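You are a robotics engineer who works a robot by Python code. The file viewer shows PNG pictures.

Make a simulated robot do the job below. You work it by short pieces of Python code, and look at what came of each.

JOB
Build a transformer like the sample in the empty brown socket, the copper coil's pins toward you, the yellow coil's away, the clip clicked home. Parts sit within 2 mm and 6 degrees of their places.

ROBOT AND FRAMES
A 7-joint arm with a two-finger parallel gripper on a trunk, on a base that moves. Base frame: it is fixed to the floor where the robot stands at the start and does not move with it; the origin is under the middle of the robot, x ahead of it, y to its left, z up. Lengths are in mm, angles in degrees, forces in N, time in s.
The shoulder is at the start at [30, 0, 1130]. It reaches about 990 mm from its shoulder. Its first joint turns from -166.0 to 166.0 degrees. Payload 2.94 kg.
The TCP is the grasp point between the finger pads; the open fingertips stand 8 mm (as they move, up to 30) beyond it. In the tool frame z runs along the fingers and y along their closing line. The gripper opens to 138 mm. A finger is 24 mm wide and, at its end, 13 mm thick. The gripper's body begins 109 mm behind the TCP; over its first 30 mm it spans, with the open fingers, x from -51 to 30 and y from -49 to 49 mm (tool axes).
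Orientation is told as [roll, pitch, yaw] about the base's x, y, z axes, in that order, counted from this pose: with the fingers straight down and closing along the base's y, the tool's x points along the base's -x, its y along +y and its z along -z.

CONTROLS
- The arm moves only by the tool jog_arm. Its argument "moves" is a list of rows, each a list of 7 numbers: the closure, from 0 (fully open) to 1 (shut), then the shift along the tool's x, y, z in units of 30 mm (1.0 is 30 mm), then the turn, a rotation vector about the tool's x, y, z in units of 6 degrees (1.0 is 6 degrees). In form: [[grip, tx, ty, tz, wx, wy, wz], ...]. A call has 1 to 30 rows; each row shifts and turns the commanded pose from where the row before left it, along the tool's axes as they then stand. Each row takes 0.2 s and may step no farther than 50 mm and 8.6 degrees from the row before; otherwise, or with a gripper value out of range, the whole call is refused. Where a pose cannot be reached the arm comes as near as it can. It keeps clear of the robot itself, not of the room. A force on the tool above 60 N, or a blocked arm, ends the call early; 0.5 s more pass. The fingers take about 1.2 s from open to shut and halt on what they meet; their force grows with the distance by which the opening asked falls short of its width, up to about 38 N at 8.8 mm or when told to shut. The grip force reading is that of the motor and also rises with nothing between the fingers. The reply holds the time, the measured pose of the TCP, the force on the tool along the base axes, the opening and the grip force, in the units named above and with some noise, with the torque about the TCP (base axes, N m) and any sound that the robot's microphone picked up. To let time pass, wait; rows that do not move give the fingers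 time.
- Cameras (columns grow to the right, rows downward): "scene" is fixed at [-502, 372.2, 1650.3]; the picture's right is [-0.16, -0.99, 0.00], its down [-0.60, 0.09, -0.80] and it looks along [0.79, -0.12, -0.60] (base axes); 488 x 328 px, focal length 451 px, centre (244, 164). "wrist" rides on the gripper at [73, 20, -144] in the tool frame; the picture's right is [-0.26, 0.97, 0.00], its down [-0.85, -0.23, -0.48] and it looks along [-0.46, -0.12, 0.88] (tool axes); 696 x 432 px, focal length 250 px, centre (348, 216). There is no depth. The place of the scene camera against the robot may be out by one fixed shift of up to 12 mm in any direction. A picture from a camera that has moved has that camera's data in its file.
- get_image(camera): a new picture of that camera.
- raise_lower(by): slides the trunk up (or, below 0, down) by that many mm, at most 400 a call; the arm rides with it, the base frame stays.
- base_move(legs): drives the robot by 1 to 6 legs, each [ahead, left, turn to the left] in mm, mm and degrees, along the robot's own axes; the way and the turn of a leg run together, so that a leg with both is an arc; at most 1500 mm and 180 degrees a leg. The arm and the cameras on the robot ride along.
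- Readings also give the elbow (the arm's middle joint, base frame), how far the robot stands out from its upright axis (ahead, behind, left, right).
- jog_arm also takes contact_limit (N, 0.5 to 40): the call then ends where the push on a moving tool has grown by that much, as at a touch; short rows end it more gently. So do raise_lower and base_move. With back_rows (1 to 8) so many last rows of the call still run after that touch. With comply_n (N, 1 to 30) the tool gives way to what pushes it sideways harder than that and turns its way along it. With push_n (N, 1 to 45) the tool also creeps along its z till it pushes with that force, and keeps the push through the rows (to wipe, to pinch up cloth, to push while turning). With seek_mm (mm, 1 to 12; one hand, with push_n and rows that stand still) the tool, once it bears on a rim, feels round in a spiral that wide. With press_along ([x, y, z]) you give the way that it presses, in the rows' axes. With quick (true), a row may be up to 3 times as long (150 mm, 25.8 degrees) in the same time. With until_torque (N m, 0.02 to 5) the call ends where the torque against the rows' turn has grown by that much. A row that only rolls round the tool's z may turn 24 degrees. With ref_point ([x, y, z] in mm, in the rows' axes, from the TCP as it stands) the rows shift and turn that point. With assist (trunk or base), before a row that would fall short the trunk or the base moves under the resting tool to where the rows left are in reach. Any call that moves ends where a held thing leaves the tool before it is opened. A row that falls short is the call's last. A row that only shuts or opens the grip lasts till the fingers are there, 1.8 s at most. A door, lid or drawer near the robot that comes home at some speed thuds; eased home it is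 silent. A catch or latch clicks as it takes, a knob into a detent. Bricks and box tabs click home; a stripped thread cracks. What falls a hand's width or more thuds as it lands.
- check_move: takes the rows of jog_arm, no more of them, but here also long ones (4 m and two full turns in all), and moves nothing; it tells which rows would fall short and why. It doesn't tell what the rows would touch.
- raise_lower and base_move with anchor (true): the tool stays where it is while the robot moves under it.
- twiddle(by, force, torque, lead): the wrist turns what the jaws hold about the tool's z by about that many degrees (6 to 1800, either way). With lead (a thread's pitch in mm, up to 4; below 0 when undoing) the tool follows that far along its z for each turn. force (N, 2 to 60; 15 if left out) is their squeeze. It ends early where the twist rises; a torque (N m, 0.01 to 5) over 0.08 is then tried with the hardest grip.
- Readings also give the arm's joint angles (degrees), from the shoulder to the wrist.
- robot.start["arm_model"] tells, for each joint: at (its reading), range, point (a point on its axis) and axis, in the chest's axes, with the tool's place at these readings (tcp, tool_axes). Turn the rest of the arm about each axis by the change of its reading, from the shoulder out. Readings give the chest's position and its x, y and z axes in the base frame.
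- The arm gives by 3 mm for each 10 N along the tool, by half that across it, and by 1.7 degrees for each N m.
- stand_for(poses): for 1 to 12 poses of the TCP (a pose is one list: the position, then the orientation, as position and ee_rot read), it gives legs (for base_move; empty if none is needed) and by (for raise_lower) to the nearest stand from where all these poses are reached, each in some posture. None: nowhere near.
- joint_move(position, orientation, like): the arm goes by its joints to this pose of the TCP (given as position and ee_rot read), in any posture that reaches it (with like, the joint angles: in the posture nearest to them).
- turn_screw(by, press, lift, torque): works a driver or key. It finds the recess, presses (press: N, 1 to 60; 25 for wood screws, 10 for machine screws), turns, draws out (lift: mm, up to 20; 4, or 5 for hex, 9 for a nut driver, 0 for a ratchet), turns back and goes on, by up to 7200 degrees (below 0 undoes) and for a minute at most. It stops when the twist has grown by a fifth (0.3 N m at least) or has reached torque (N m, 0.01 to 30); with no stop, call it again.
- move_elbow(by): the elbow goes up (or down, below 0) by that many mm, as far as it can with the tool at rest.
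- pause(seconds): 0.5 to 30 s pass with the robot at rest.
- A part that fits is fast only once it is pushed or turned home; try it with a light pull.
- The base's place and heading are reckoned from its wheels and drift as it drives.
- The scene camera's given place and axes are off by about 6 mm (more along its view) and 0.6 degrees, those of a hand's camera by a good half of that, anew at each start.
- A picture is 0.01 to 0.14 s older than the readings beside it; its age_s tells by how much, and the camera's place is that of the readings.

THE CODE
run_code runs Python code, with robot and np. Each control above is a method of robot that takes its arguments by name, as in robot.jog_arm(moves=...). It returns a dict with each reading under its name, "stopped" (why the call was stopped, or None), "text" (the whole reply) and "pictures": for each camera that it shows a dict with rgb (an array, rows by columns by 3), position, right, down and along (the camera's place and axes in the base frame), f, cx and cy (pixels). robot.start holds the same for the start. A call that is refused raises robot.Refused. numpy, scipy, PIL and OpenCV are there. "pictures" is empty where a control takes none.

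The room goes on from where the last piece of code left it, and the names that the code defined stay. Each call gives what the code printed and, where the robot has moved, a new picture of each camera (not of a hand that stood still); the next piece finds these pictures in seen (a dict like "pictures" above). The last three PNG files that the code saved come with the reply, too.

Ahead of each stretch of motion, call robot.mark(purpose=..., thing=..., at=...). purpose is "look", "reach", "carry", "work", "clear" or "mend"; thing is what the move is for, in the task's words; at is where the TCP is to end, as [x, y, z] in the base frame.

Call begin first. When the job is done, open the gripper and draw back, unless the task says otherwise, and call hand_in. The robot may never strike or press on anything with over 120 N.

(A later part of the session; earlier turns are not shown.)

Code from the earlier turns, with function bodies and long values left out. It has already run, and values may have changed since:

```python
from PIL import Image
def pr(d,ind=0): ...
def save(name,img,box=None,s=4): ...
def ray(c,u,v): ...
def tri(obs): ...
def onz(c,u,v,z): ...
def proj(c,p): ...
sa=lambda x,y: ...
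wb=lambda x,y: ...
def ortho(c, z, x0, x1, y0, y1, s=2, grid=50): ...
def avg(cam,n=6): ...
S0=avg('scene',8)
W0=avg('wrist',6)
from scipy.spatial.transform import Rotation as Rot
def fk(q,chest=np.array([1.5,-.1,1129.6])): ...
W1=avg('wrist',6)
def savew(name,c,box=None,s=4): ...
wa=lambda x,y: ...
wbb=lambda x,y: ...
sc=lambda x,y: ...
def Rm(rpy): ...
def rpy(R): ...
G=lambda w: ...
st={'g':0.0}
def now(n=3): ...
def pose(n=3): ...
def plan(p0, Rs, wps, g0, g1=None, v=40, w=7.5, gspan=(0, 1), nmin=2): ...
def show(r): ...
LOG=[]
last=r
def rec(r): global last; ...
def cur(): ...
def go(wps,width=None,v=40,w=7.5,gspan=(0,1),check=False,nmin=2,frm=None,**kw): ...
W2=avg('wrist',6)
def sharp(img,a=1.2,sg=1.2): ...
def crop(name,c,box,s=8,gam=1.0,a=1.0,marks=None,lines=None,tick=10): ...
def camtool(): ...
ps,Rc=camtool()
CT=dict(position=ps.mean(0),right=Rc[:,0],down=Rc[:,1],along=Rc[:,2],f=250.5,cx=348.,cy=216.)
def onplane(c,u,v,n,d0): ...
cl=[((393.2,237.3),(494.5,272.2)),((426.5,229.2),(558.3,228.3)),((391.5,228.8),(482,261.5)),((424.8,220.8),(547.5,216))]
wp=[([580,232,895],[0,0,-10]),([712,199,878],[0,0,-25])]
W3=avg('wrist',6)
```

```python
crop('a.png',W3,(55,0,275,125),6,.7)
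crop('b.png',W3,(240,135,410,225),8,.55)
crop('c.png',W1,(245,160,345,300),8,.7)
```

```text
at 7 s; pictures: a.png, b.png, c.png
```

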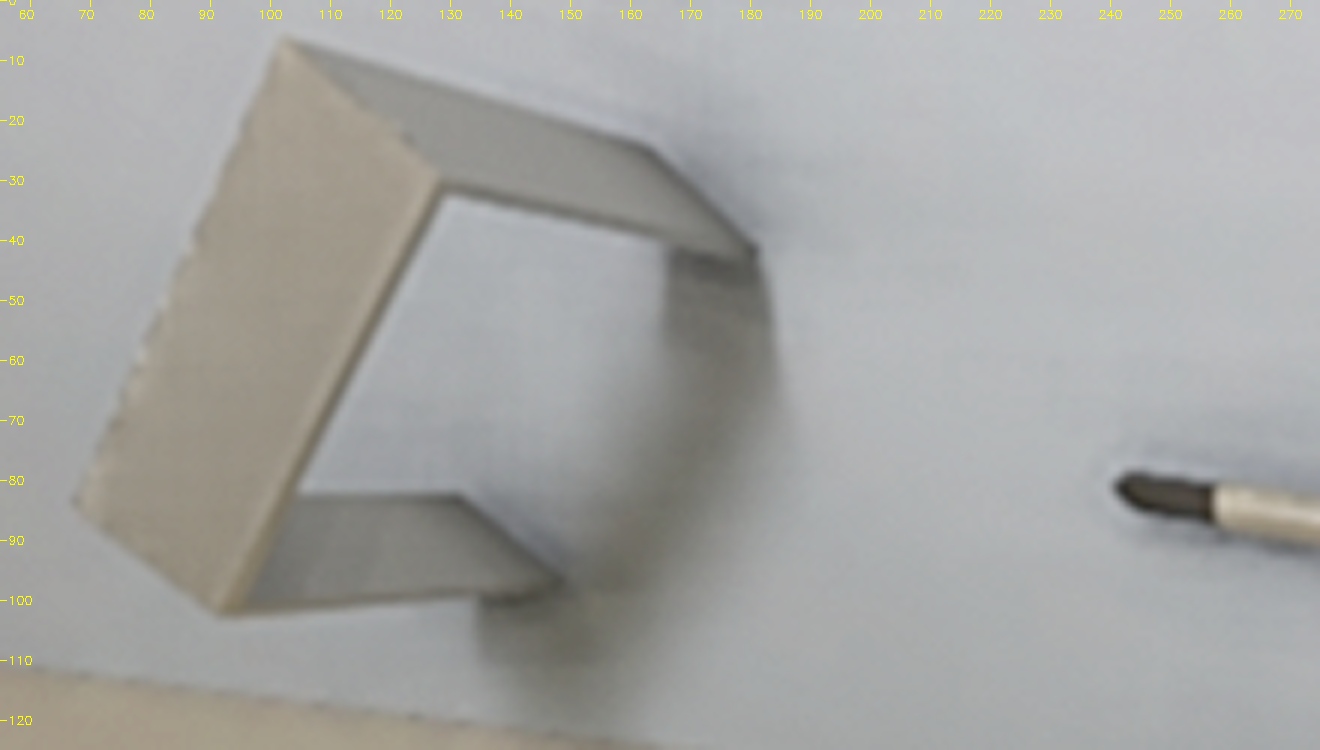

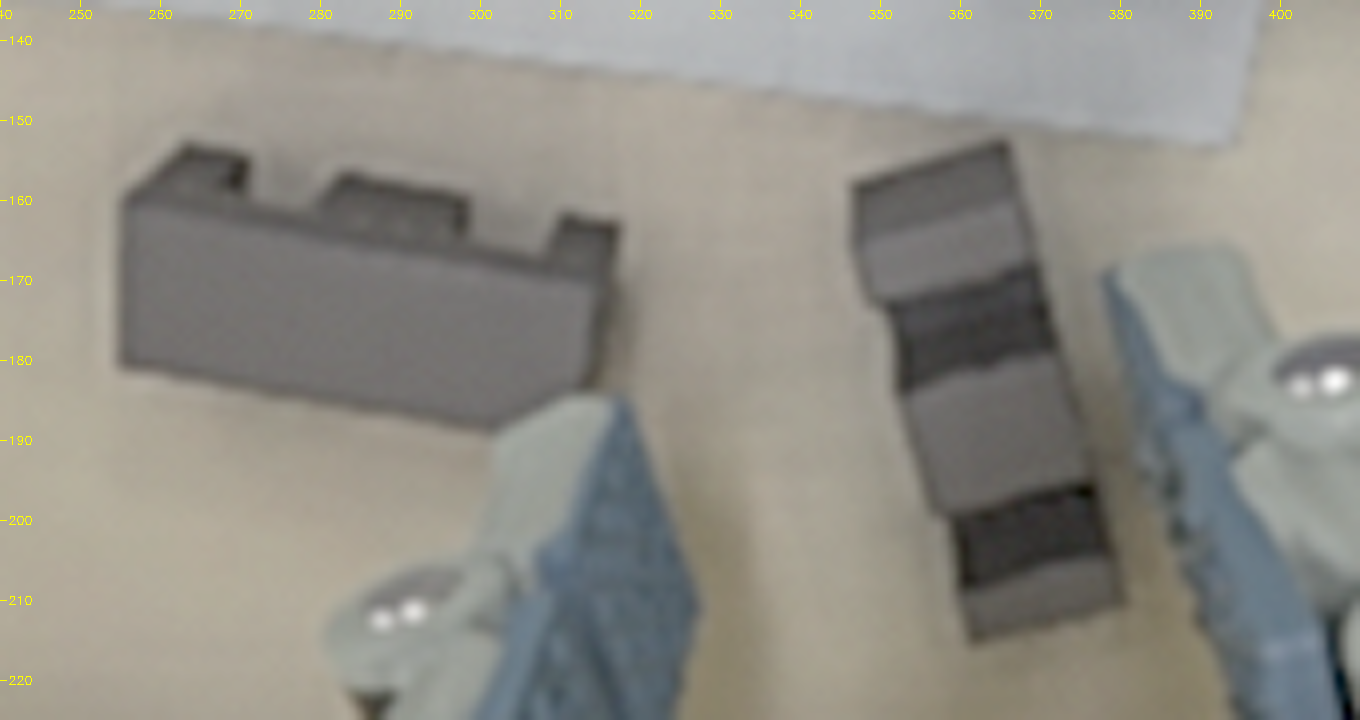

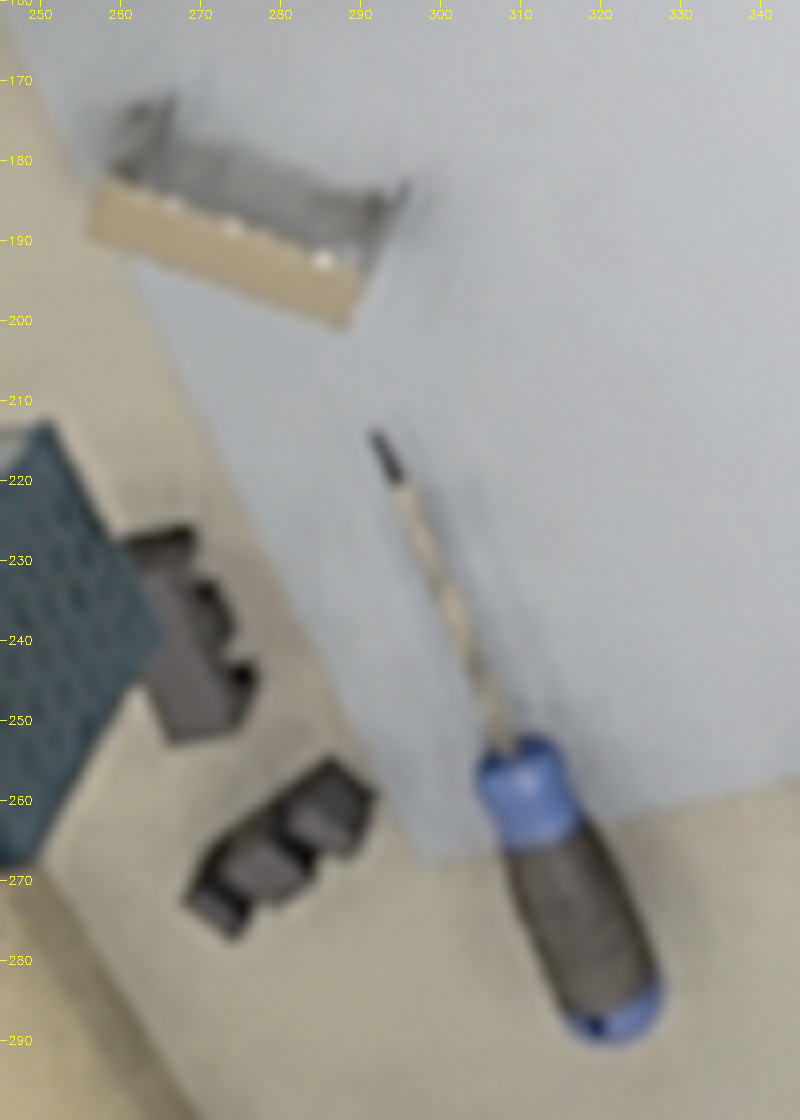

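```python
from scipy.optimize import least_squares
V={'W0':W0,'W1':W1,'W2':W2,'W3':W3,'S':S0}
OBS={
 'k1':{'W0':(553.0,112.4),'W1':(353.9,137.5),'W2':(320.6,144),'S':(250,210.2)},
 'k2':{'W0':(528.2,91.1),'W1':(343.8,100.4),'W2':(262.2,96.4),'S':(268.1,220.1)},
 'k3':{'W0':(578.1,32.9),'W1':(398.0,83.0),'S':(247.8,239.3)},
 'k4':{'W0':(603.3,58.9),'W1':(404.5,122.3),'W2':(389.4,55.8),'S':(229.1,228.6)},
 'b1':{'W0':(553.7,102.5),'W1':(356.8,127.3),'W2':(313.8,125.8)},
 'b2':{'W0':(540.5,90.5),'W1':(351.8,107.5),'W2':(281.8,99)},
 'b3':{'W0':(581,45.6),'W1':(394.4,94.2),'W2':(334.8,17)},
 'b4':{'W1':(397.8,115.6),'W2':(368.2,52.2)},
 'm1':{'W1':(422.3,194.8),'W2':(503.8,160.7),'W0':(661,106),'S':(187.3,208.5)},
 'm2':{'W1':(426.6,220.4),'W2':(538.6,198.7)},
 'm3':{'W1':(384.4,230.5),'W2':(467.2,252.7),'W0':(629.2,169.6)},
 'tip':{'W1':(291.6,213.6),'W2':(314.5,295.7),'W3':(240.6,81),'S':(253.2,167.7)},
 'tip2':{'W1':(294.7,220.4),'W2':(323.3,301.8),'W3':(257.5,84)},
 'mat':{'W1':(297.6,268.2),'W3':(394.3,153.3)},
 'cl1':{'W1':(288,201.3),'W3':(128.3,30)},
 'cl2':{'W1':(255.3,189.5),'W3':(92,102.8)},
 'A1':{'W1':(286.3,254.6),'W3':(346.4,158)},
 'A2':{'W1':(292,259.3),'W3':(366,152.5)},
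 'A3':{'W1':(274,277.7),'W3':(380.6,210.5)},
 'A4':{'W1':(267.6,272.5),'W3':(361.3,215.4)},
 'sc1':{'W1':(393.2,237.3),'W2':(494.5,272.2)},
 'sc2':{'W1':(426.5,229.2),'W2':(558.3,228.3)},
}
FING=[(52.4,(312.6,186),(322.8,212.5),(383.3,167.5)),(44.1,(317.8,184.3),(327.5,210.5),(377.6,168.6)),(138,(250.8,212.3),(266,239),(454.5,161))]
def adj(c,d,w,dp=None,dw=None):
    Rc=np.array([c['right'],c['down'],c['along']]).T
    u,_,vt=np.linalg.svd(Rc);Rc=u@vt
    p=np.array(c['position'],float)+Rc@d;Rn=Rc@Rot.from_rotvec(np.radians(w)).as_matrix()
    if dp is not None: p=p+dp;Rn=Rot.from_rotvec(np.radians(dw)).as_matrix()@Rn
    o=dict(c);o.update(position=p,right=Rn[:,0],down=Rn[:,1],along=Rn[:,2]);return o
def bundle(verbose=True):
    global CAL,PT,VC,CT,CTc
    ps,Rc=camtool();CT=dict(position=ps.mean(0),right=Rc[:,0],down=Rc[:,1],along=Rc[:,2],f=250.5,cx=348.,cy=216.)
    vn=list(V);pn=list(OBS)
    X0=[tri([(V[v],*uv) for v,uv in OBS[k].items() if v!='S'] if len([v for v in OBS[k] if v!='S'])>1 else [(V[v],*uv) for v,uv in OBS[k].items()])[0] for k in pn]
    x0=np.r_[np.zeros(6),[11.7,.5,29.6],np.zeros(6*len(vn)),np.ravel(X0)]
    def cams(x):
        o={}
        for i,v in enumerate(vn):
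            e=x[9+6*i:15+6*i]
            o[v]=adj(V[v],np.zeros(3),np.zeros(3),e[:3],e[3:]) if v[0]=='S' else adj(V[v],x[:3],x[3:6],e[:3],e[3:])
        return o
    def res(x):
        C=cams(x);X=x[9+6*len(vn):].reshape(-1,3);r=[x[:3]/3,x[3:6]/.3,[(x[6]-11.7)/.4,(x[7]-.5)/.6,(x[8]-29.6)/.7]]
        for i,v in enumerate(vn):
            e=x[9+6*i:15+6*i]
            sg=[10,10,10,.6,.6,.6] if v[0]=='S' else [4,4,.5,.06,.06,.4] if v=='W0' else [.4,.4,.4,.06,.06,.06]
            r.append(e/np.array(sg))
        for k,p in zip(pn,X):
            for v,uv in OBS[k].items(): r.append((proj(C[v],p)-uv)/.35)
        ct=adj(CT,x[:3],x[3:6]);a,b,zt=x[6:9]
        for w,ln,lf,rn in FING:
            z=8 if w>100 else zt;sg=1.5 if w>100 else .6
            for uv,p in [(ln,[a,-w/2-b,z]),(lf,[-a,-w/2-b*.5,z]),(rn,[a,w/2+b,z])]:
                if uv is not None: r.append((proj(ct,p)-uv)/sg)
        return np.concatenate(r)
    s=least_squares(res,x0,loss='soft_l1');x=s.x
    CAL=(x[:3],x[3:6]);VC=cams(x);PT=dict(zip(pn,x[9+6*len(vn):].reshape(-1,3)));CTc=adj(CT,*CAL)
    sd=np.sqrt(np.diag(np.linalg.inv(s.jac.T@s.jac)))
    print('cal',x[:9],'sd',sd[:9],'cost',s.cost,len(s.fun),len(x));print('cam in tool',CTc['position'])
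    for i,v in enumerate(vn): print(v,x[9+6*i:15+6*i])
    if verbose:
        for k in pn: print(k,PT[k],{v:round(float(np.linalg.norm(proj(VC[v],PT[k])-uv)),1) for v,uv in OBS[k].items()})
bundle()
```

```text
cal [-0.    1.42 -1.13 -0.33 -0.31  0.02 11.74  0.99 29.7 ] sd [0.51 0.71 1.57 0.19 0.14 0.14 0.23 0.32 0.64] cost 13.958831820386752 177 105
cam in tool [  73.09   18.54 -147.19]
W0 [-2.51  1.51  0.1   0.01  0.01 -0.4 ]
W1 [ 0.26 -0.13 -0.05 -0.02 -0.04  0.  ]
W2 [-0.24  0.01  0.02  0.01  0.01  0.01]
W3 [ 0.01  0.09 -0.02  0.01 -0.   -0.01]
S [ 1.51  5.69 -4.41  0.29 -0.09 -0.29]
k1 [400.64 218.8  793.26] {'W0': 0.3, 'W1': 0.2, 'W2': 0.0, 'S': 0.1}
k2 [355.39 177.08 793.24] {'W0': 0.0, 'W1': 0.2, 'W2': 0.1, 'S': 0.3}
k3 [294.85 243.13 792.44] {'W0': 0.1, 'W1': 0.3, 'S': 0.2}
k4 [340.22 284.88 792.39] {'W0': 0.1, 'W1': 0.0, 'W2': 0.1, 'S': 0.2}
b1 [383.66 216.05 796.17] {'W0': 0.1, 'W1': 0.5, 'W2': 0.2}
b2 [359.25 193.8  796.64] {'W0': 0.1, 'W1': 0.1, 'W2': 0.1}
b3 [311.38 246.05 796.8 ] {'W0': 0.7, 'W1': 0.2, 'W2': 0.1}
b4 [335.93 268.28 796.33] {'W1': 0.1, 'W2': 0.0}
m1 [438.31 388.57 792.24] {'W1': 0.4, 'W2': 0.3, 'W0': 0.3, 'S': 0.2}
m2 [482.88 429.33 793.28] {'W1': 0.1, 'W2': 0.0}
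m3 [543.39 363.98 793.59] {'W1': 0.2, 'W2': 0.1, 'W0': 0.1}
tip [596.01 174.19 787.55] {'W1': 0.3, 'W2': 0.1, 'W3': 0.1, 'S': 0.1}
tip2 [606.98 184.07 789.42] {'W1': 0.5, 'W2': 0.2, 'W3': 0.2}
mat [730.15 237.59 784.19] {'W1': 0.1, 'W3': 0.1}
cl1 [545.97 158.52 836.94] {'W1': 0.3, 'W3': 0.1}
cl2 [549.71  99.64 836.96] {'W1': 0.0, 'W3': 0.0}
A1 [703.55 199.42 785.14] {'W1': 0.1, 'W3': 0.1}
A2 [712.33 216.89 782.45] {'W1': 0.3, 'W3': 0.1}
A3 [760.44 195.48 807.47] {'W1': 0.1, 'W3': 0.0}
A4 [752.78 177.35 806.85] {'W1': 0.0, 'W3': 0.0}
sc1 [518.84 361.35 853.87] {'W1': 0.6, 'W2': 0.1}
sc2 [476.61 403.82 855.41] {'W1': 0.4, 'W2': 0.1}
at 7 s; pictures: none, as the robot has not moved
```

```python
def fr(cx,cy,cz,yaw):
    a=np.radians(yaw);R=np.array([[np.cos(a),-np.sin(a),0],[np.sin(a),np.cos(a),0],[0,0,1]])
    return lambda p:np.array([cx,cy,cz])+R@np.array(p,float)
def boxl(F,x0,x1,y0,y1,z0,z1,col=(0,255,0)):
    L=[]
    for z in {z0,z1}:
        c=[F([x0,y0,z]),F([x1,y0,z]),F([x1,y1,z]),F([x0,y1,z])]
        L+=[(c[i],c[(i+1)%4],col) for i in range(4)]
    L+=[(F([x,y,z0]),F([x,y,z1]),col) for x in (x0,x1) for y in (y0,y1)]
    return L
def corel(F,L=55,T=20.7,H=27.5,C=17,I=38,B=8.6,up=True,col=(0,255,0)):
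    pr=[(-L/2,0),(L/2,0),(L/2,H),(I/2,H),(I/2,B),(C/2,B),(C/2,H),(-C/2,H),(-C/2,B),(-I/2,B),(-I/2,H),(-L/2,H)]
    if not up: pr=[(x,H-z) for x,z in pr]
    o=[]
    for i in range(12):
        a=pr[i];b=pr[(i+1)%12]
        for y in (-T/2,T/2): o.append((F([a[0],y,a[1]]),F([b[0],y,b[1]]),col))
        o.append((F([a[0],-T/2,a[1]]),F([a[0],T/2,a[1]]),col))
    return o
C3=VC['W3']
for z in (807,811):
    print(z)
    for uv in [(348.5,172.9),(369.3,168.3),(352.5,184.4),(372,179.3),(356.5,199.8),(376.5,195.3),(360,208.8),(378.8,204.2),(361.3,215.4),(380.6,210.5)]: print(onz(C3,*uv,z))
print([onz(C3,*uv,784) for uv in [(346.5,158.1),(366,152.5)]])
print('B top',[onz(C3,*uv,810) for uv in [(255.3,159.7),(255,180.7),(314.5,169.7)]],'B bot',[onz(C3,*uv,784) for uv in [(263,152.8),(271.3,154.2),(282.5,156.3),(298.6,159.6),(310,161.5),(317.6,162.8)]])
F=fr(730,197.5,784,-24.5)
FB=fr(672,152,784,39)
for n,v,b,s in [('a.png','W3',(245,135,400,225),8),('b.png','W1',(255,215,305,285),12),('c.png','S',(225,125,275,165),18)]:
    crop(n,VC[v],b,s,.5,.5,lines=corel(F)+corel(FB,up=False))
```

```text
807
[710.69 196.11 807.  ]
[719.47 213.27 807.  ]
[721.66 191.75 807.  ]
[729.38 208.74 807.  ]
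[736.34 184.58 807.  ]
[744.96 202.18 807.  ]
[746.11 181.04 807.  ]
[753.96 198.19 807.  ]
[752.71 177.39 807.  ]
[760.65 195.4  807.  ]
811
[709.63 197.01 811.  ]
[718.26 213.86 811.  ]
[720.4  192.73 811.  ]
[727.98 209.41 811.  ]
[734.82 185.69 811.  ]
[743.28 202.97 811.  ]
[744.41 182.22 811.  ]
[752.11 199.05 811.  ]
[750.89 178.63 811.  ]
[758.68 196.32 811.  ]
[array([703.95, 199.16, 784.  ]), array([711.92, 217.15, 784.  ])]
B top [array([648.  , 142.02, 810.  ]), array([660.49, 126.53, 810.  ]), array([688.04, 175.45, 810.  ])] B bot [array([647.82, 140.6 , 784.  ]), array([653.92, 145.73, 784.  ]), array([662.35, 152.54, 784.  ]), array([674.78, 162.22, 784.  ]), array([683.36, 169.45, 784.  ]), array([689.14, 174.28, 784.  ])]
at 7 s; pictures: a.png, b.png, c.png
```

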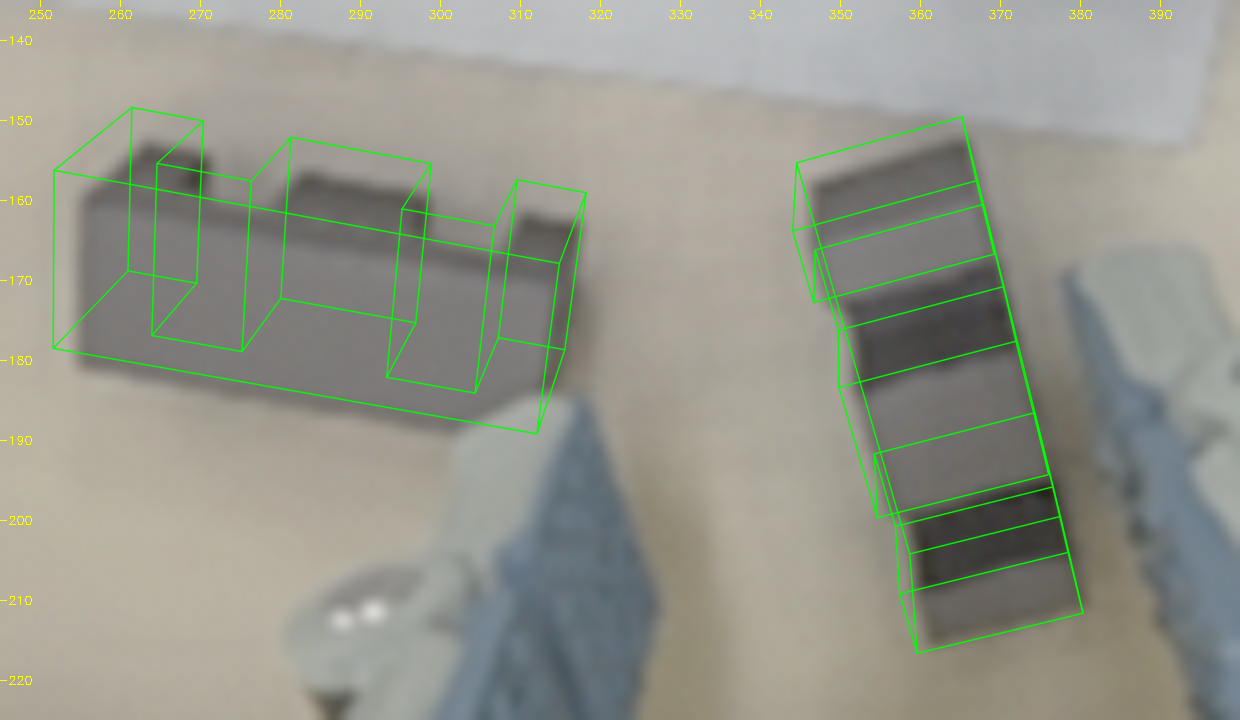

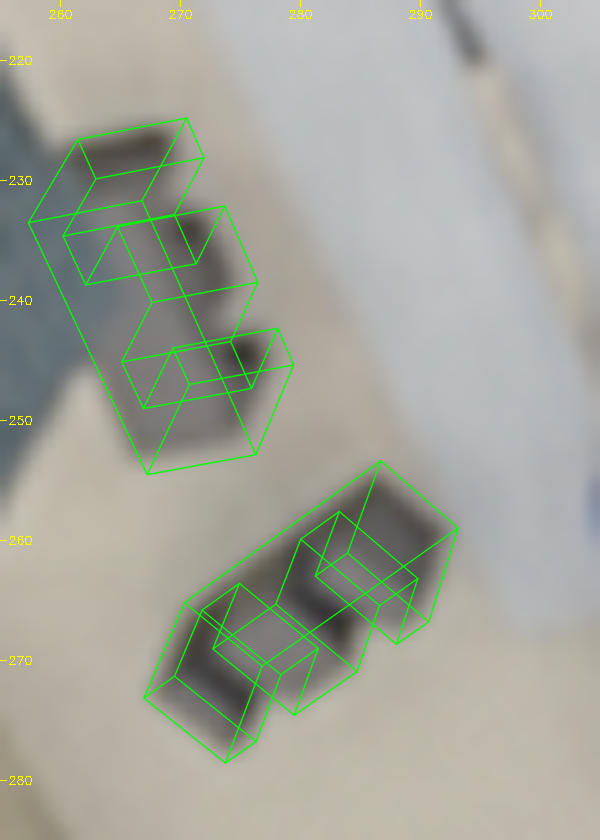

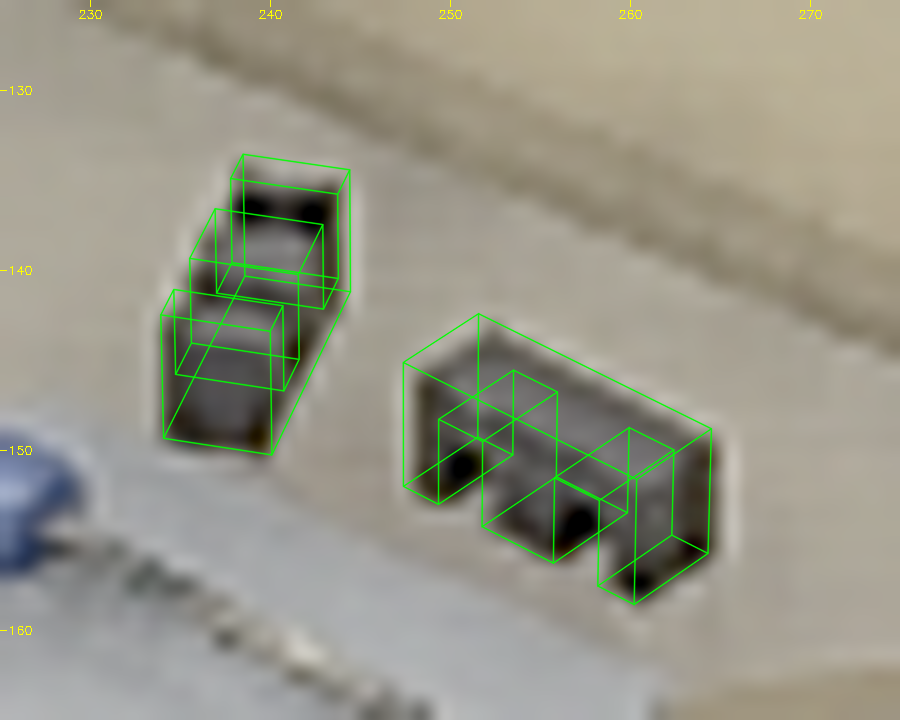

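```python
robot.mark(purpose="reach",thing="lower E core",at=[731.8,197.6,822])
r=go([([729,198,850],[0,0,-24]),([731.8,197.6,822],[0,0,-24])],34,v=18,gspan=(0,.6))
def wr(n=5):
    c=avg('wrist',n);return c,adj(c,*CAL)
W4,C4=wr()
F=fr(731.8,197.6,784,-24)
crop('a.png',C4,(280,140,440,300),6,.55,.6,lines=corel(F,52.5,19.6,26,16.2,36.3,8.2))
```

```text
stopped None
t: 8.8
position: [732.5, 199.0, 821.2]
ee_rot: [0.1, 0.1, -24.3]
force: [0.9, -0.3, 1.0]
wrist_torque: [-0.02, 0.02, 0.01]
width: 33.2
finger_force: 0.2
joint angles: [31.1, 64.9, -2.3, 57.4, 2.6, 57.7, 32.6]
joints allow a turn about the tool's z of: [160.0, -230.0]
trunk travel left (down, up): [-350.0, 104.0]
chest position: [66.0, 69.7, 1130.7]
at 9 s; pictures: scene, wrist, a.png
```

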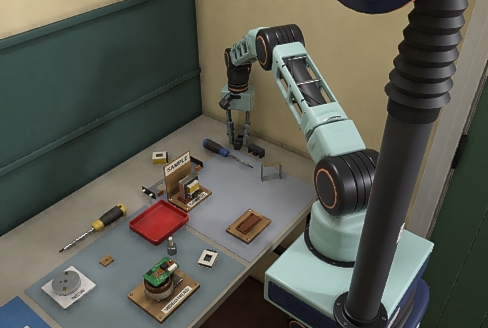

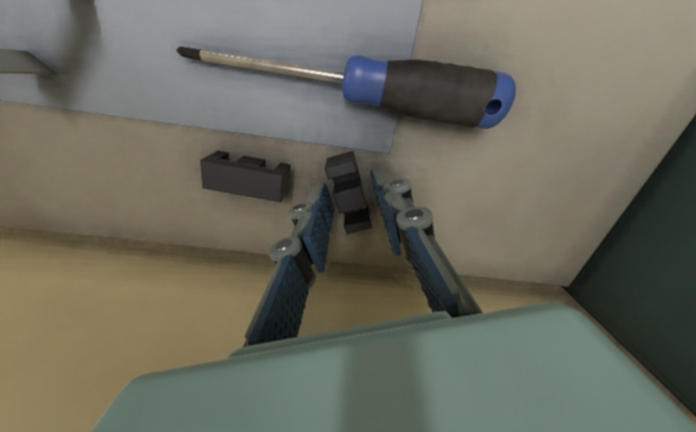

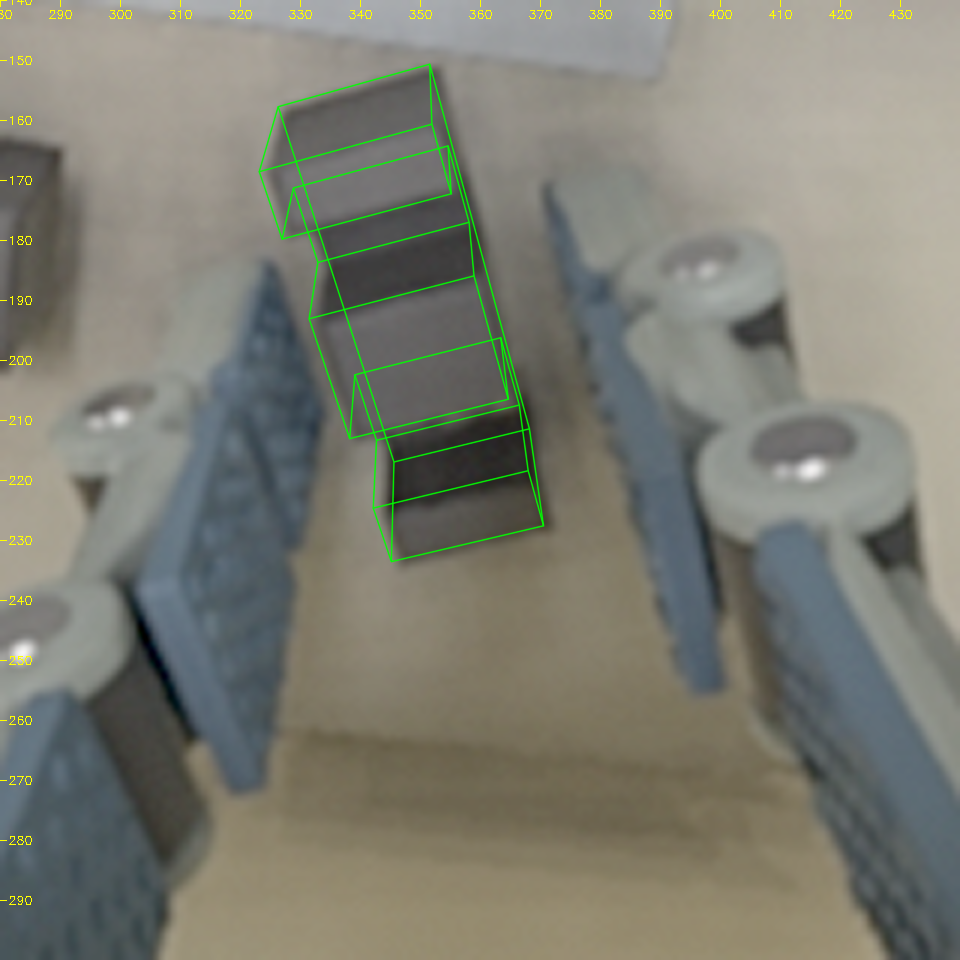

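```python
def grip(w,n=1):
    r=robot.jog_arm(moves=[[G(w),0,0,0,0,0,0]]*n);st['g']=G(w);rec(r);show(r);return r
r=grip(11)
W5,C5=wr()
crop('a.png',C5,(280,140,440,300),6,.55,.6,lines=corel(F,52.5,19.6,26,16.2,36.3,8.2))
crop('b.png',C5,(310,140,400,245),10,.5,.6)
crop('c.png',C4,(165,30,410,215),5,.6,.6)
```

```text
stopped None
t: 9.6
position: [732.5, 198.9, 821.2]
ee_rot: [0.1, 0.1, -24.4]
force: [-0.5, 0.1, 0.7]
mean force: [-0.05, -0.06, -0.01]
wrist_torque: [-0.02, -0.02, -0.01]
width: 21.3
finger_force: 33.5
joint angles: [31.1, 64.9, -2.3, 57.5, 2.6, 57.7, 32.6]
joints allow a turn about the tool's z of: [160.0, -230.0]
trunk travel left (down, up): [-350.0, 104.0]
chest position: [66.0, 69.7, 1130.7]
at 10 s; pictures: scene, wrist, a.png, b.png, c.png
```

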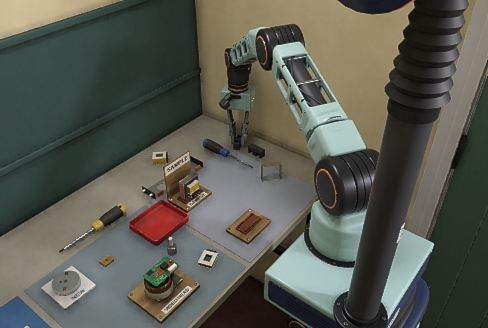

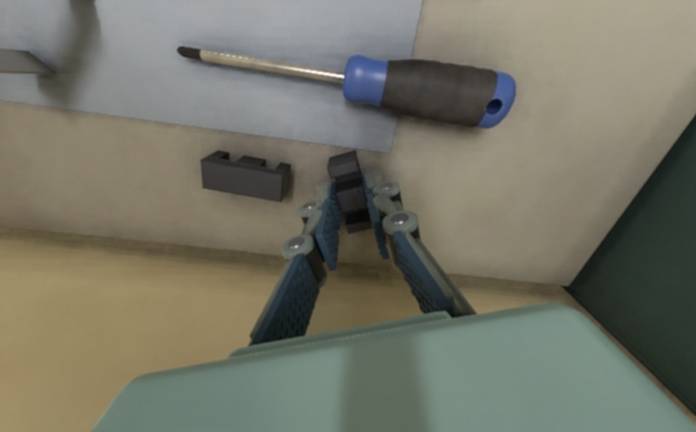

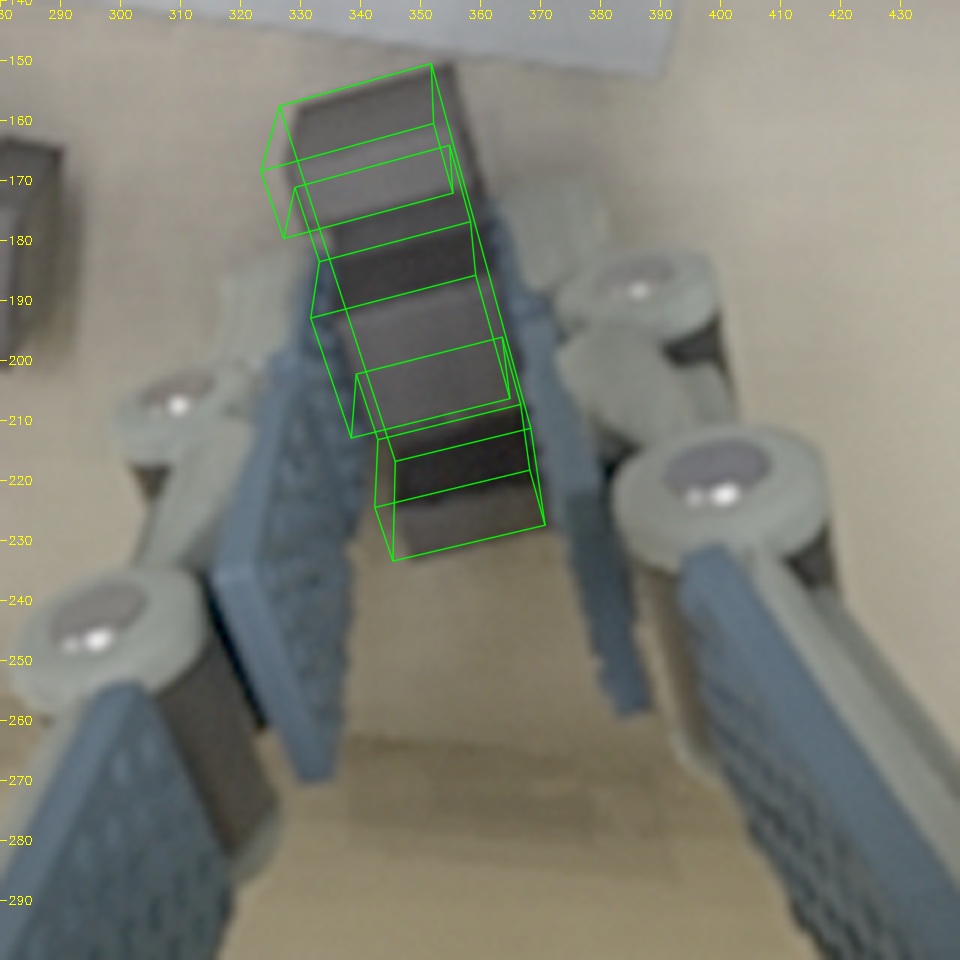

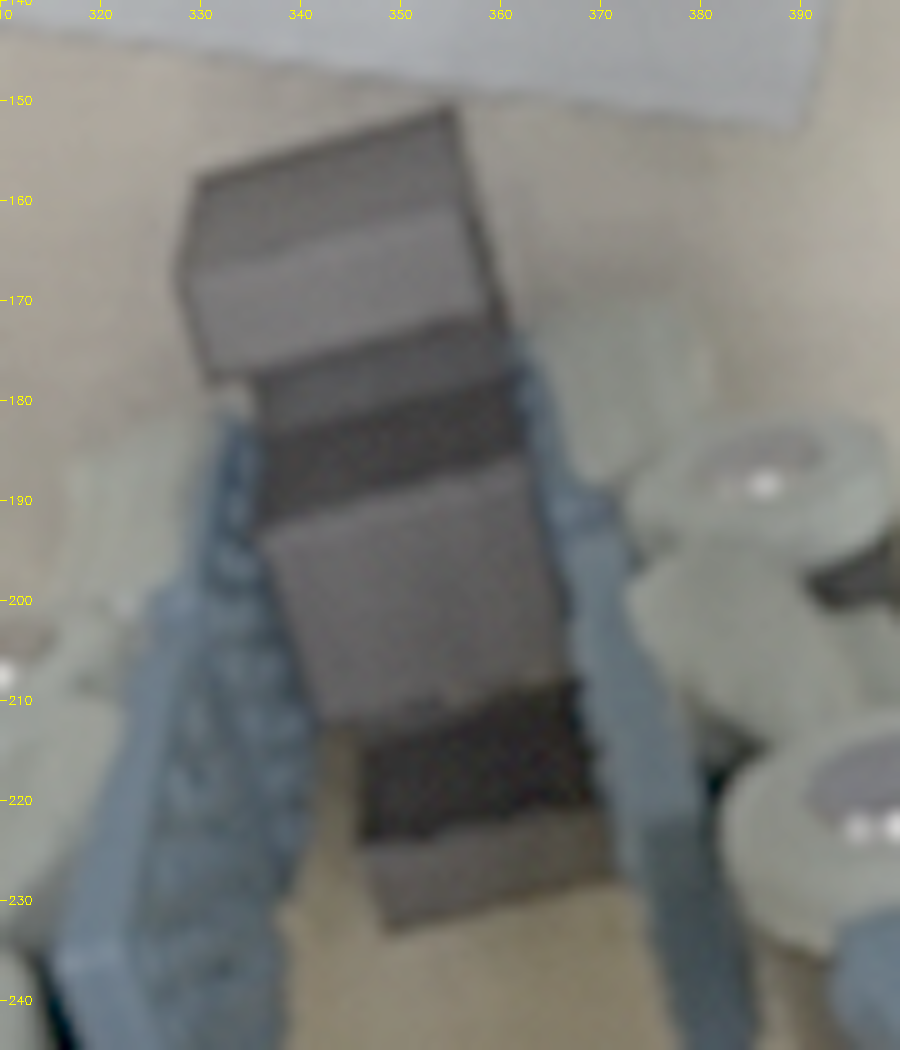

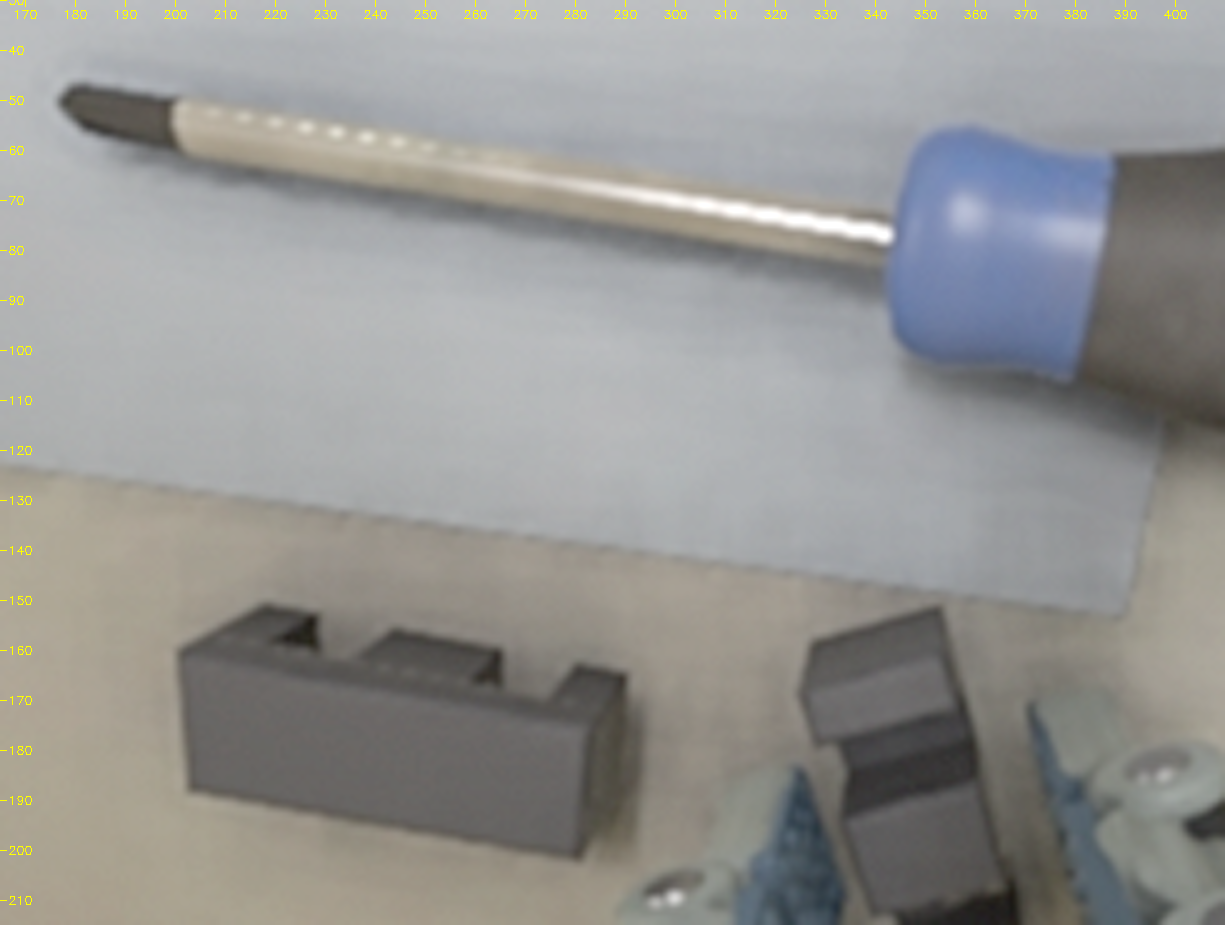

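```python
V['W4']=W4
c4=lambda x,y:(165+x/5,30+y/5)
OBS['tip']['W4']=c4(57,99);OBS['tip2']['W4']=c4(173,123);OBS['mat']['W4']=c4(1126,617)
OBS['A1']['W4']=c4(811,641);OBS['A2']['W4']=c4(941,607);OBS['A3']['W4']=(372,227.6);OBS['A4']['W4']=(345.8,233.8)
OBS['B1']={'W3':(255.3,159.7),'W4':c4(178,651)}
OBS['B2']={'W3':(255,180.9),'W4':c4(189,791)}
OBS['B3']={'W3':(317.6,162.8),'W4':c4(627,675),'W1':(277.4,242.8)}
OBS['B4']={'W4':c4(581,860),'W1':(266,253.2)}
OBS['B5']={'W3':(263,152.8),'W4':c4(267,603),'W1':(268.8,225.4)}
FING.append((33.2,(324.3,182.7),(333.5,209),(370.3,170.3)))
bundle()
def tcp_of(c):
    # TCP pose from (corrected) camera pose
    Rw=np.array([c['right'],c['down'],c['along']]).T;Rt=np.array([CTc['right'],CTc['down'],CTc['along']]).T
    R=Rw@Rt.T;return c['position']-R@CTc['position'],R
def fitpts(obs,fun,x0,prior=None):
    def res(x):
        r=[proj(c,fun(x,k))-np.array(uv) for c,k,uv in obs]
        r=np.concatenate(r)/.4
        if prior is not None: r=np.r_[r,(x-np.array(x0))/np.array(prior)]
        return r
    s=least_squares(res,np.array(x0,float),loss='soft_l1');print('fit',s.x,'rms px',np.sqrt(np.mean((s.fun[:2*len(obs)]*.4)**2)));return s.x
C5=adj(W5,*CAL)
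b5=lambda x,y:(310+x/10,140+y/10)
def cfun(x,k):
    cx,cy,cz,yaw,L,T,H,C,I=x;xs={'L':L/2,'C':C/2,'I':I/2}[k[1]]*k[0]
    return fr(cx,cy,cz,yaw)([xs,k[2]*T/2,k[3]*H])
ob5=[((-1,'L',-1,0),b5(195,178)),((-1,'L',1,0),b5(456,102)),((-1,'L',-1,1),b5(174,275)),((-1,'I',-1,1),b5(207,386)),((-1,'I',1,1),b5(490,315)),((-1,'C',-1,1),b5(256,533)),((-1,'C',1,1),b5(528,457)),((1,'C',-1,1),b5(322,733)),((1,'I',-1,1),b5(358,846)),((1,'L',-1,1),b5(386,938)),((1,'L',1,1),b5(640,880))]
xA=fitpts([(C5,k,uv) for k,uv in ob5],cfun,[732.5,198.9,784.5,-24.4,53,20,26,16.3,36.5],[9,9,.5,5,3,2,2,2,2])
p5,R5=tcp_of(C5);print(p5,rpy(R5),'core bottom centre in tool',R5.T@(xA[:3]-p5))
C2=VC['W2']
b2=lambda x,y:(245+x/7,y/7)
print('posts',[onz(C2,*b2(*q),800) for q in [(641,208),(793,356),(313,697),(457,818)]])
Image.fromarray(ortho(dict(C2,rgb=sharp(C2['rgb'])),800,300,400,180,280,10,10)).save('a.png')
```

```text
cal [-0.13  1.1  -1.57 -0.46 -0.24  0.02 11.73  1.11 29.75] sd [0.48 0.67 1.56 0.18 0.13 0.14 0.2  0.29 0.65] cost 23.458818169247333 227 126
cam in tool [  73.6    18.54 -147.43]
W0 [-2.72  1.56  0.07  0.    0.01 -0.4 ]
W1 [ 0.24 -0.22 -0.07 -0.04 -0.03 -0.  ]
W2 [-0.15  0.1   0.1   0.02  0.    0.01]
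W3 [ 0.14  0.33  0.41  0.02 -0.02 -0.01]
S [ 0.7   5.18 -4.66  0.29 -0.15 -0.24]
W4 [-0.19 -0.2  -0.73 -0.01  0.01 -0.  ]
k1 [400.82 219.07 793.84] {'W0': 0.3, 'W1': 0.2, 'W2': 0.0, 'S': 0.1}
k2 [355.62 177.35 793.67] {'W0': 0.0, 'W1': 0.2, 'W2': 0.1, 'S': 0.2}
k3 [295.05 243.33 792.83] {'W0': 0.1, 'W1': 0.3, 'S': 0.2}
k4 [340.4  285.07 792.91] {'W0': 0.1, 'W1': 0.0, 'W2': 0.1, 'S': 0.2}
b1 [383.84 216.31 796.71] {'W0': 0.1, 'W1': 0.5, 'W2': 0.2}
b2 [359.45 194.06 797.09] {'W0': 0.1, 'W1': 0.1, 'W2': 0.1}
b3 [311.6  246.25 797.23] {'W0': 0.6, 'W1': 0.3, 'W2': 0.1}
b4 [336.13 268.45 797.06] {'W1': 0.1, 'W2': 0.0}
m1 [438.41 388.87 792.91] {'W1': 0.4, 'W2': 0.4, 'W0': 0.3, 'S': 0.2}
m2 [483.13 429.85 793.77] {'W1': 0.1, 'W2': 0.0}
m3 [543.47 364.29 794.56] {'W1': 0.2, 'W2': 0.1, 'W0': 0.1}
tip [596.19 174.73 788.5 ] {'W1': 0.3, 'W2': 0.2, 'W3': 0.3, 'S': 0.1, 'W4': 0.3}
tip2 [607.26 184.33 790.41] {'W1': 0.5, 'W2': 0.3, 'W3': 0.1, 'W4': 0.2}
mat [730.95 237.94 784.45] {'W1': 0.1, 'W3': 0.3, 'W4': 0.2}
cl1 [546.18 158.82 837.39] {'W1': 0.3, 'W3': 0.1}
cl2 [549.94  99.92 837.39] {'W1': 0.0, 'W3': 0.0}
A1 [703.92 199.9  785.66] {'W1': 0.1, 'W3': 0.2, 'W4': 0.1}
A2 [712.85 217.43 782.77] {'W1': 0.3, 'W3': 0.2, 'W4': 0.2}
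A3 [761.2  195.91 807.65] {'W1': 0.1, 'W3': 0.2, 'W4': 0.1}
A4 [752.55 177.76 808.54] {'W1': 0.1, 'W3': 0.3, 'W4': 0.2}
sc1 [518.93 361.7  854.57] {'W1': 0.6, 'W2': 0.1}
sc2 [476.73 404.28 855.91] {'W1': 0.4, 'W2': 0.1}
B1 [648.39 140.8  807.85] {'W3': 0.3, 'W4': 0.2}
B2 [661.05 125.32 808.23] {'W3': 0.1, 'W4': 0.0}
B3 [691.06 171.14 774.23] {'W3': 0.4, 'W4': 0.3, 'W1': 0.2}
B4 [703.32 158.   805.81] {'W4': 0.0, 'W1': 0.0}
B5 [648.44 140.28 782.17] {'W3': 0.5, 'W4': 0.3, 'W1': 0.3}
fit [733.72 199.3  784.51 -24.29  53.79  19.71  24.57  16.47  37.56] rms px 0.2420307480125614
[733.73 198.57 821.97] [  0.18   0.2  -24.33] core bottom centre in tool [ 0.18  0.55 37.46]
posts [array([319.52, 246.5 , 800.  ]), array([334.47, 260.89, 800.  ]), array([360.67, 201.18, 800.  ]), array([375.96, 215.34, 800.  ])]
at 10 s; pictures: a.png
```

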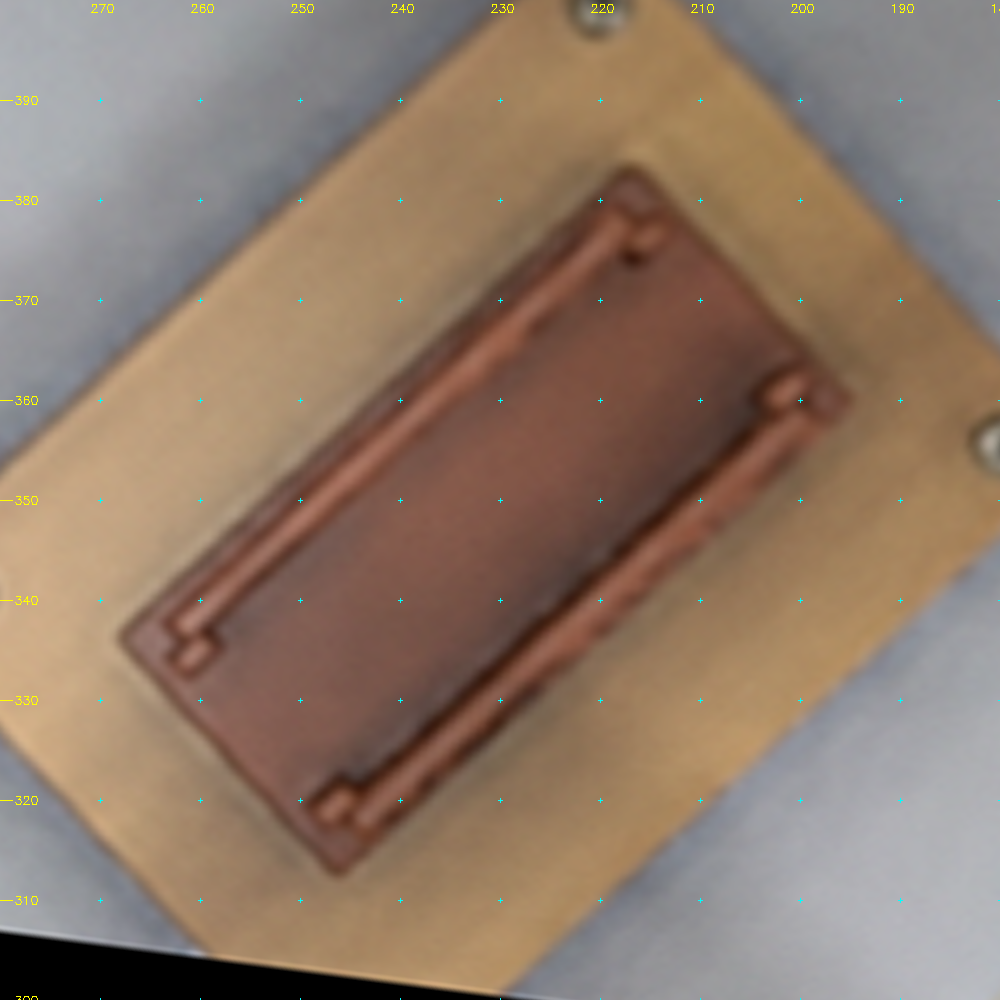

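```python
print(camtool()[0])
wp=[([728,200,855],[0,0,-24.4]),([640,215,885],[0,0,-30]),([420,230,880],[0,0,-44]),([347.7,231,848],[0,0,-47.5])]
go(wp,check=True)
robot.mark(purpose="carry",thing="lower E core",at=[347.7,231.1,834.5])
r=go(wp)
W6,C6=wr()
crop('a.png',C6,(270,110,430,270),7,.6,.6)
```

```text
[[  73.89   18.94 -145.87]
 [  73.65   18.5  -145.17]]
13 every row is in reach
stopped None
t: 12.7
position: [345.4, 228.5, 849.2]
ee_rot: [-0.1, 0.0, -47.3]
force: [0.1, 0.2, 0.0]
wrist_torque: [0.0, -0.02, 0.0]
width: 21.3
finger_force: 33.3
joint angles: [6.9, 22.8, -7.0, 142.1, 10.2, 15.6, 65.7]
joints allow a turn about the tool's z of: [160.0, -310.0]
trunk travel left (down, up): [-350.0, 104.0]
chest position: [66.0, 69.8, 1130.7]
at 13 s; pictures: scene, wrist, a.png
```

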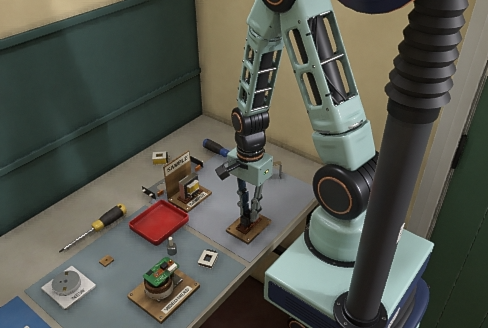

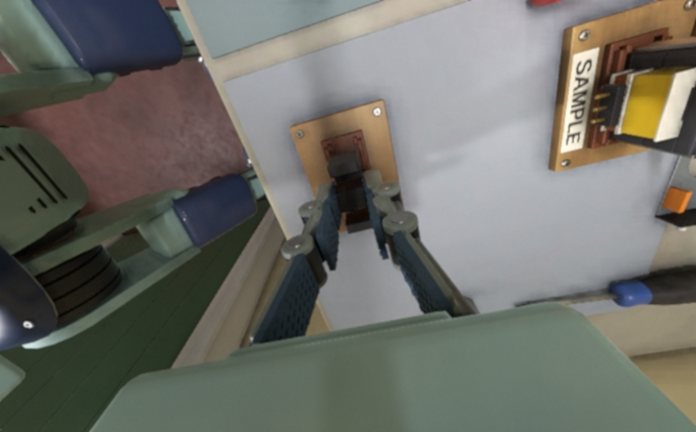

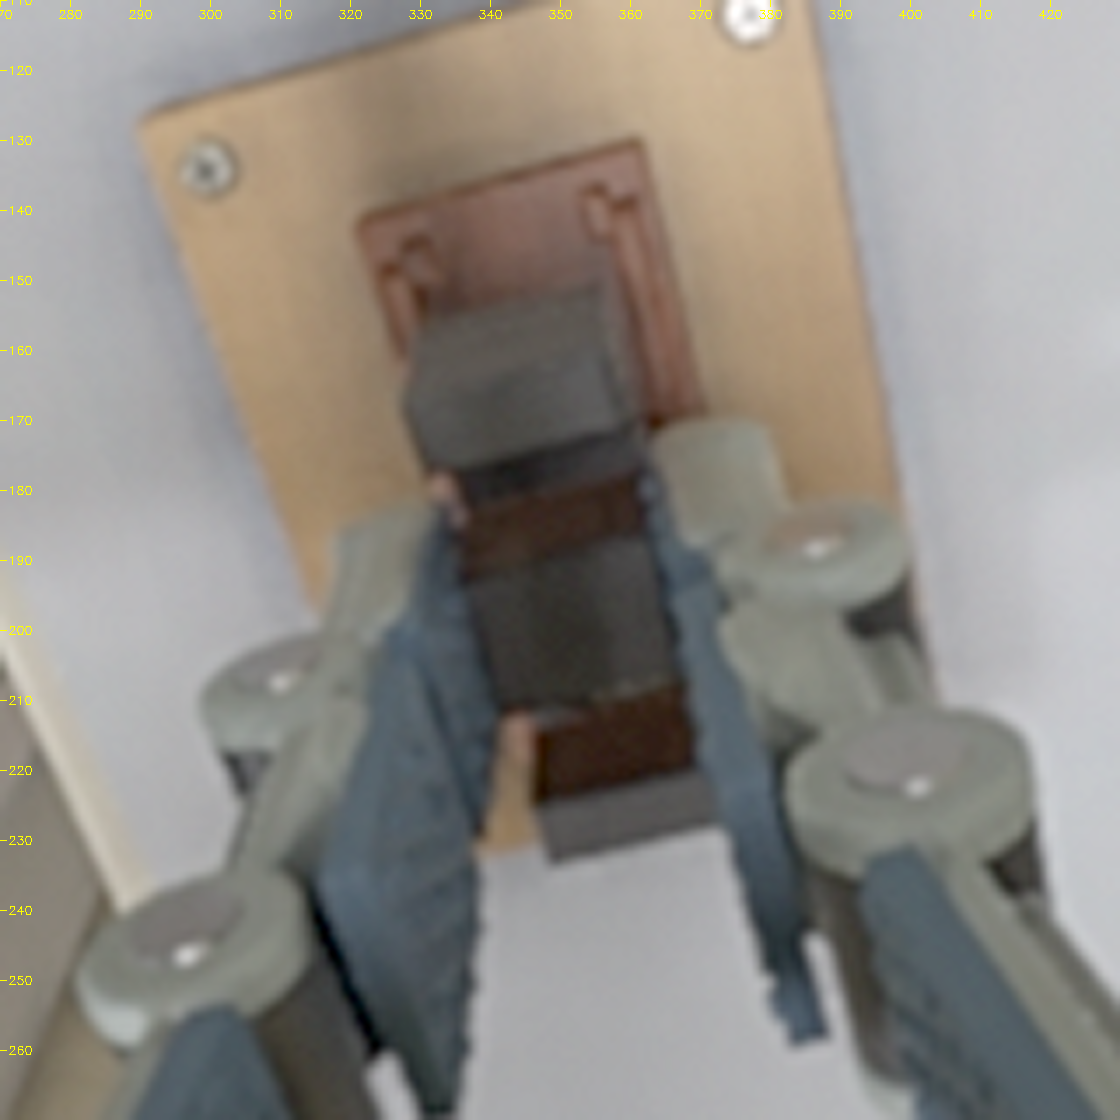

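```python
def logc(c): LOG.append((np.array(last['position']),Rm(last['ee_rot']),{k:c[k] for k in ['position','right','down','along']}))
logc(W6);LOG.append((np.array([732.5,198.9,821.2]),Rm([.1,.1,-24.4]),W5));LOG.append((np.array([710.7,198.8,880.1]),Rm([-.1,-.2,-24.7]),W3));LOG.append((np.array([426.7,244.2,879.1]),Rm([-.1,0,8]),W2))
print(camtool()[0])
crop('a.png',C6,(540,0,696,180),7,.6,.6)
crop('b.png',C6,(285,92,395,182),11,.8,.8)
```

```text
[[  73.89   18.94 -145.87]
 [  73.65   18.5  -145.17]
 [  71.08   19.75 -144.63]
 [  72.28   18.64 -146.44]
 [  72.19   18.04 -144.48]
 [  74.2    18.56 -145.83]]
at 13 s; pictures: a.png, b.png
```

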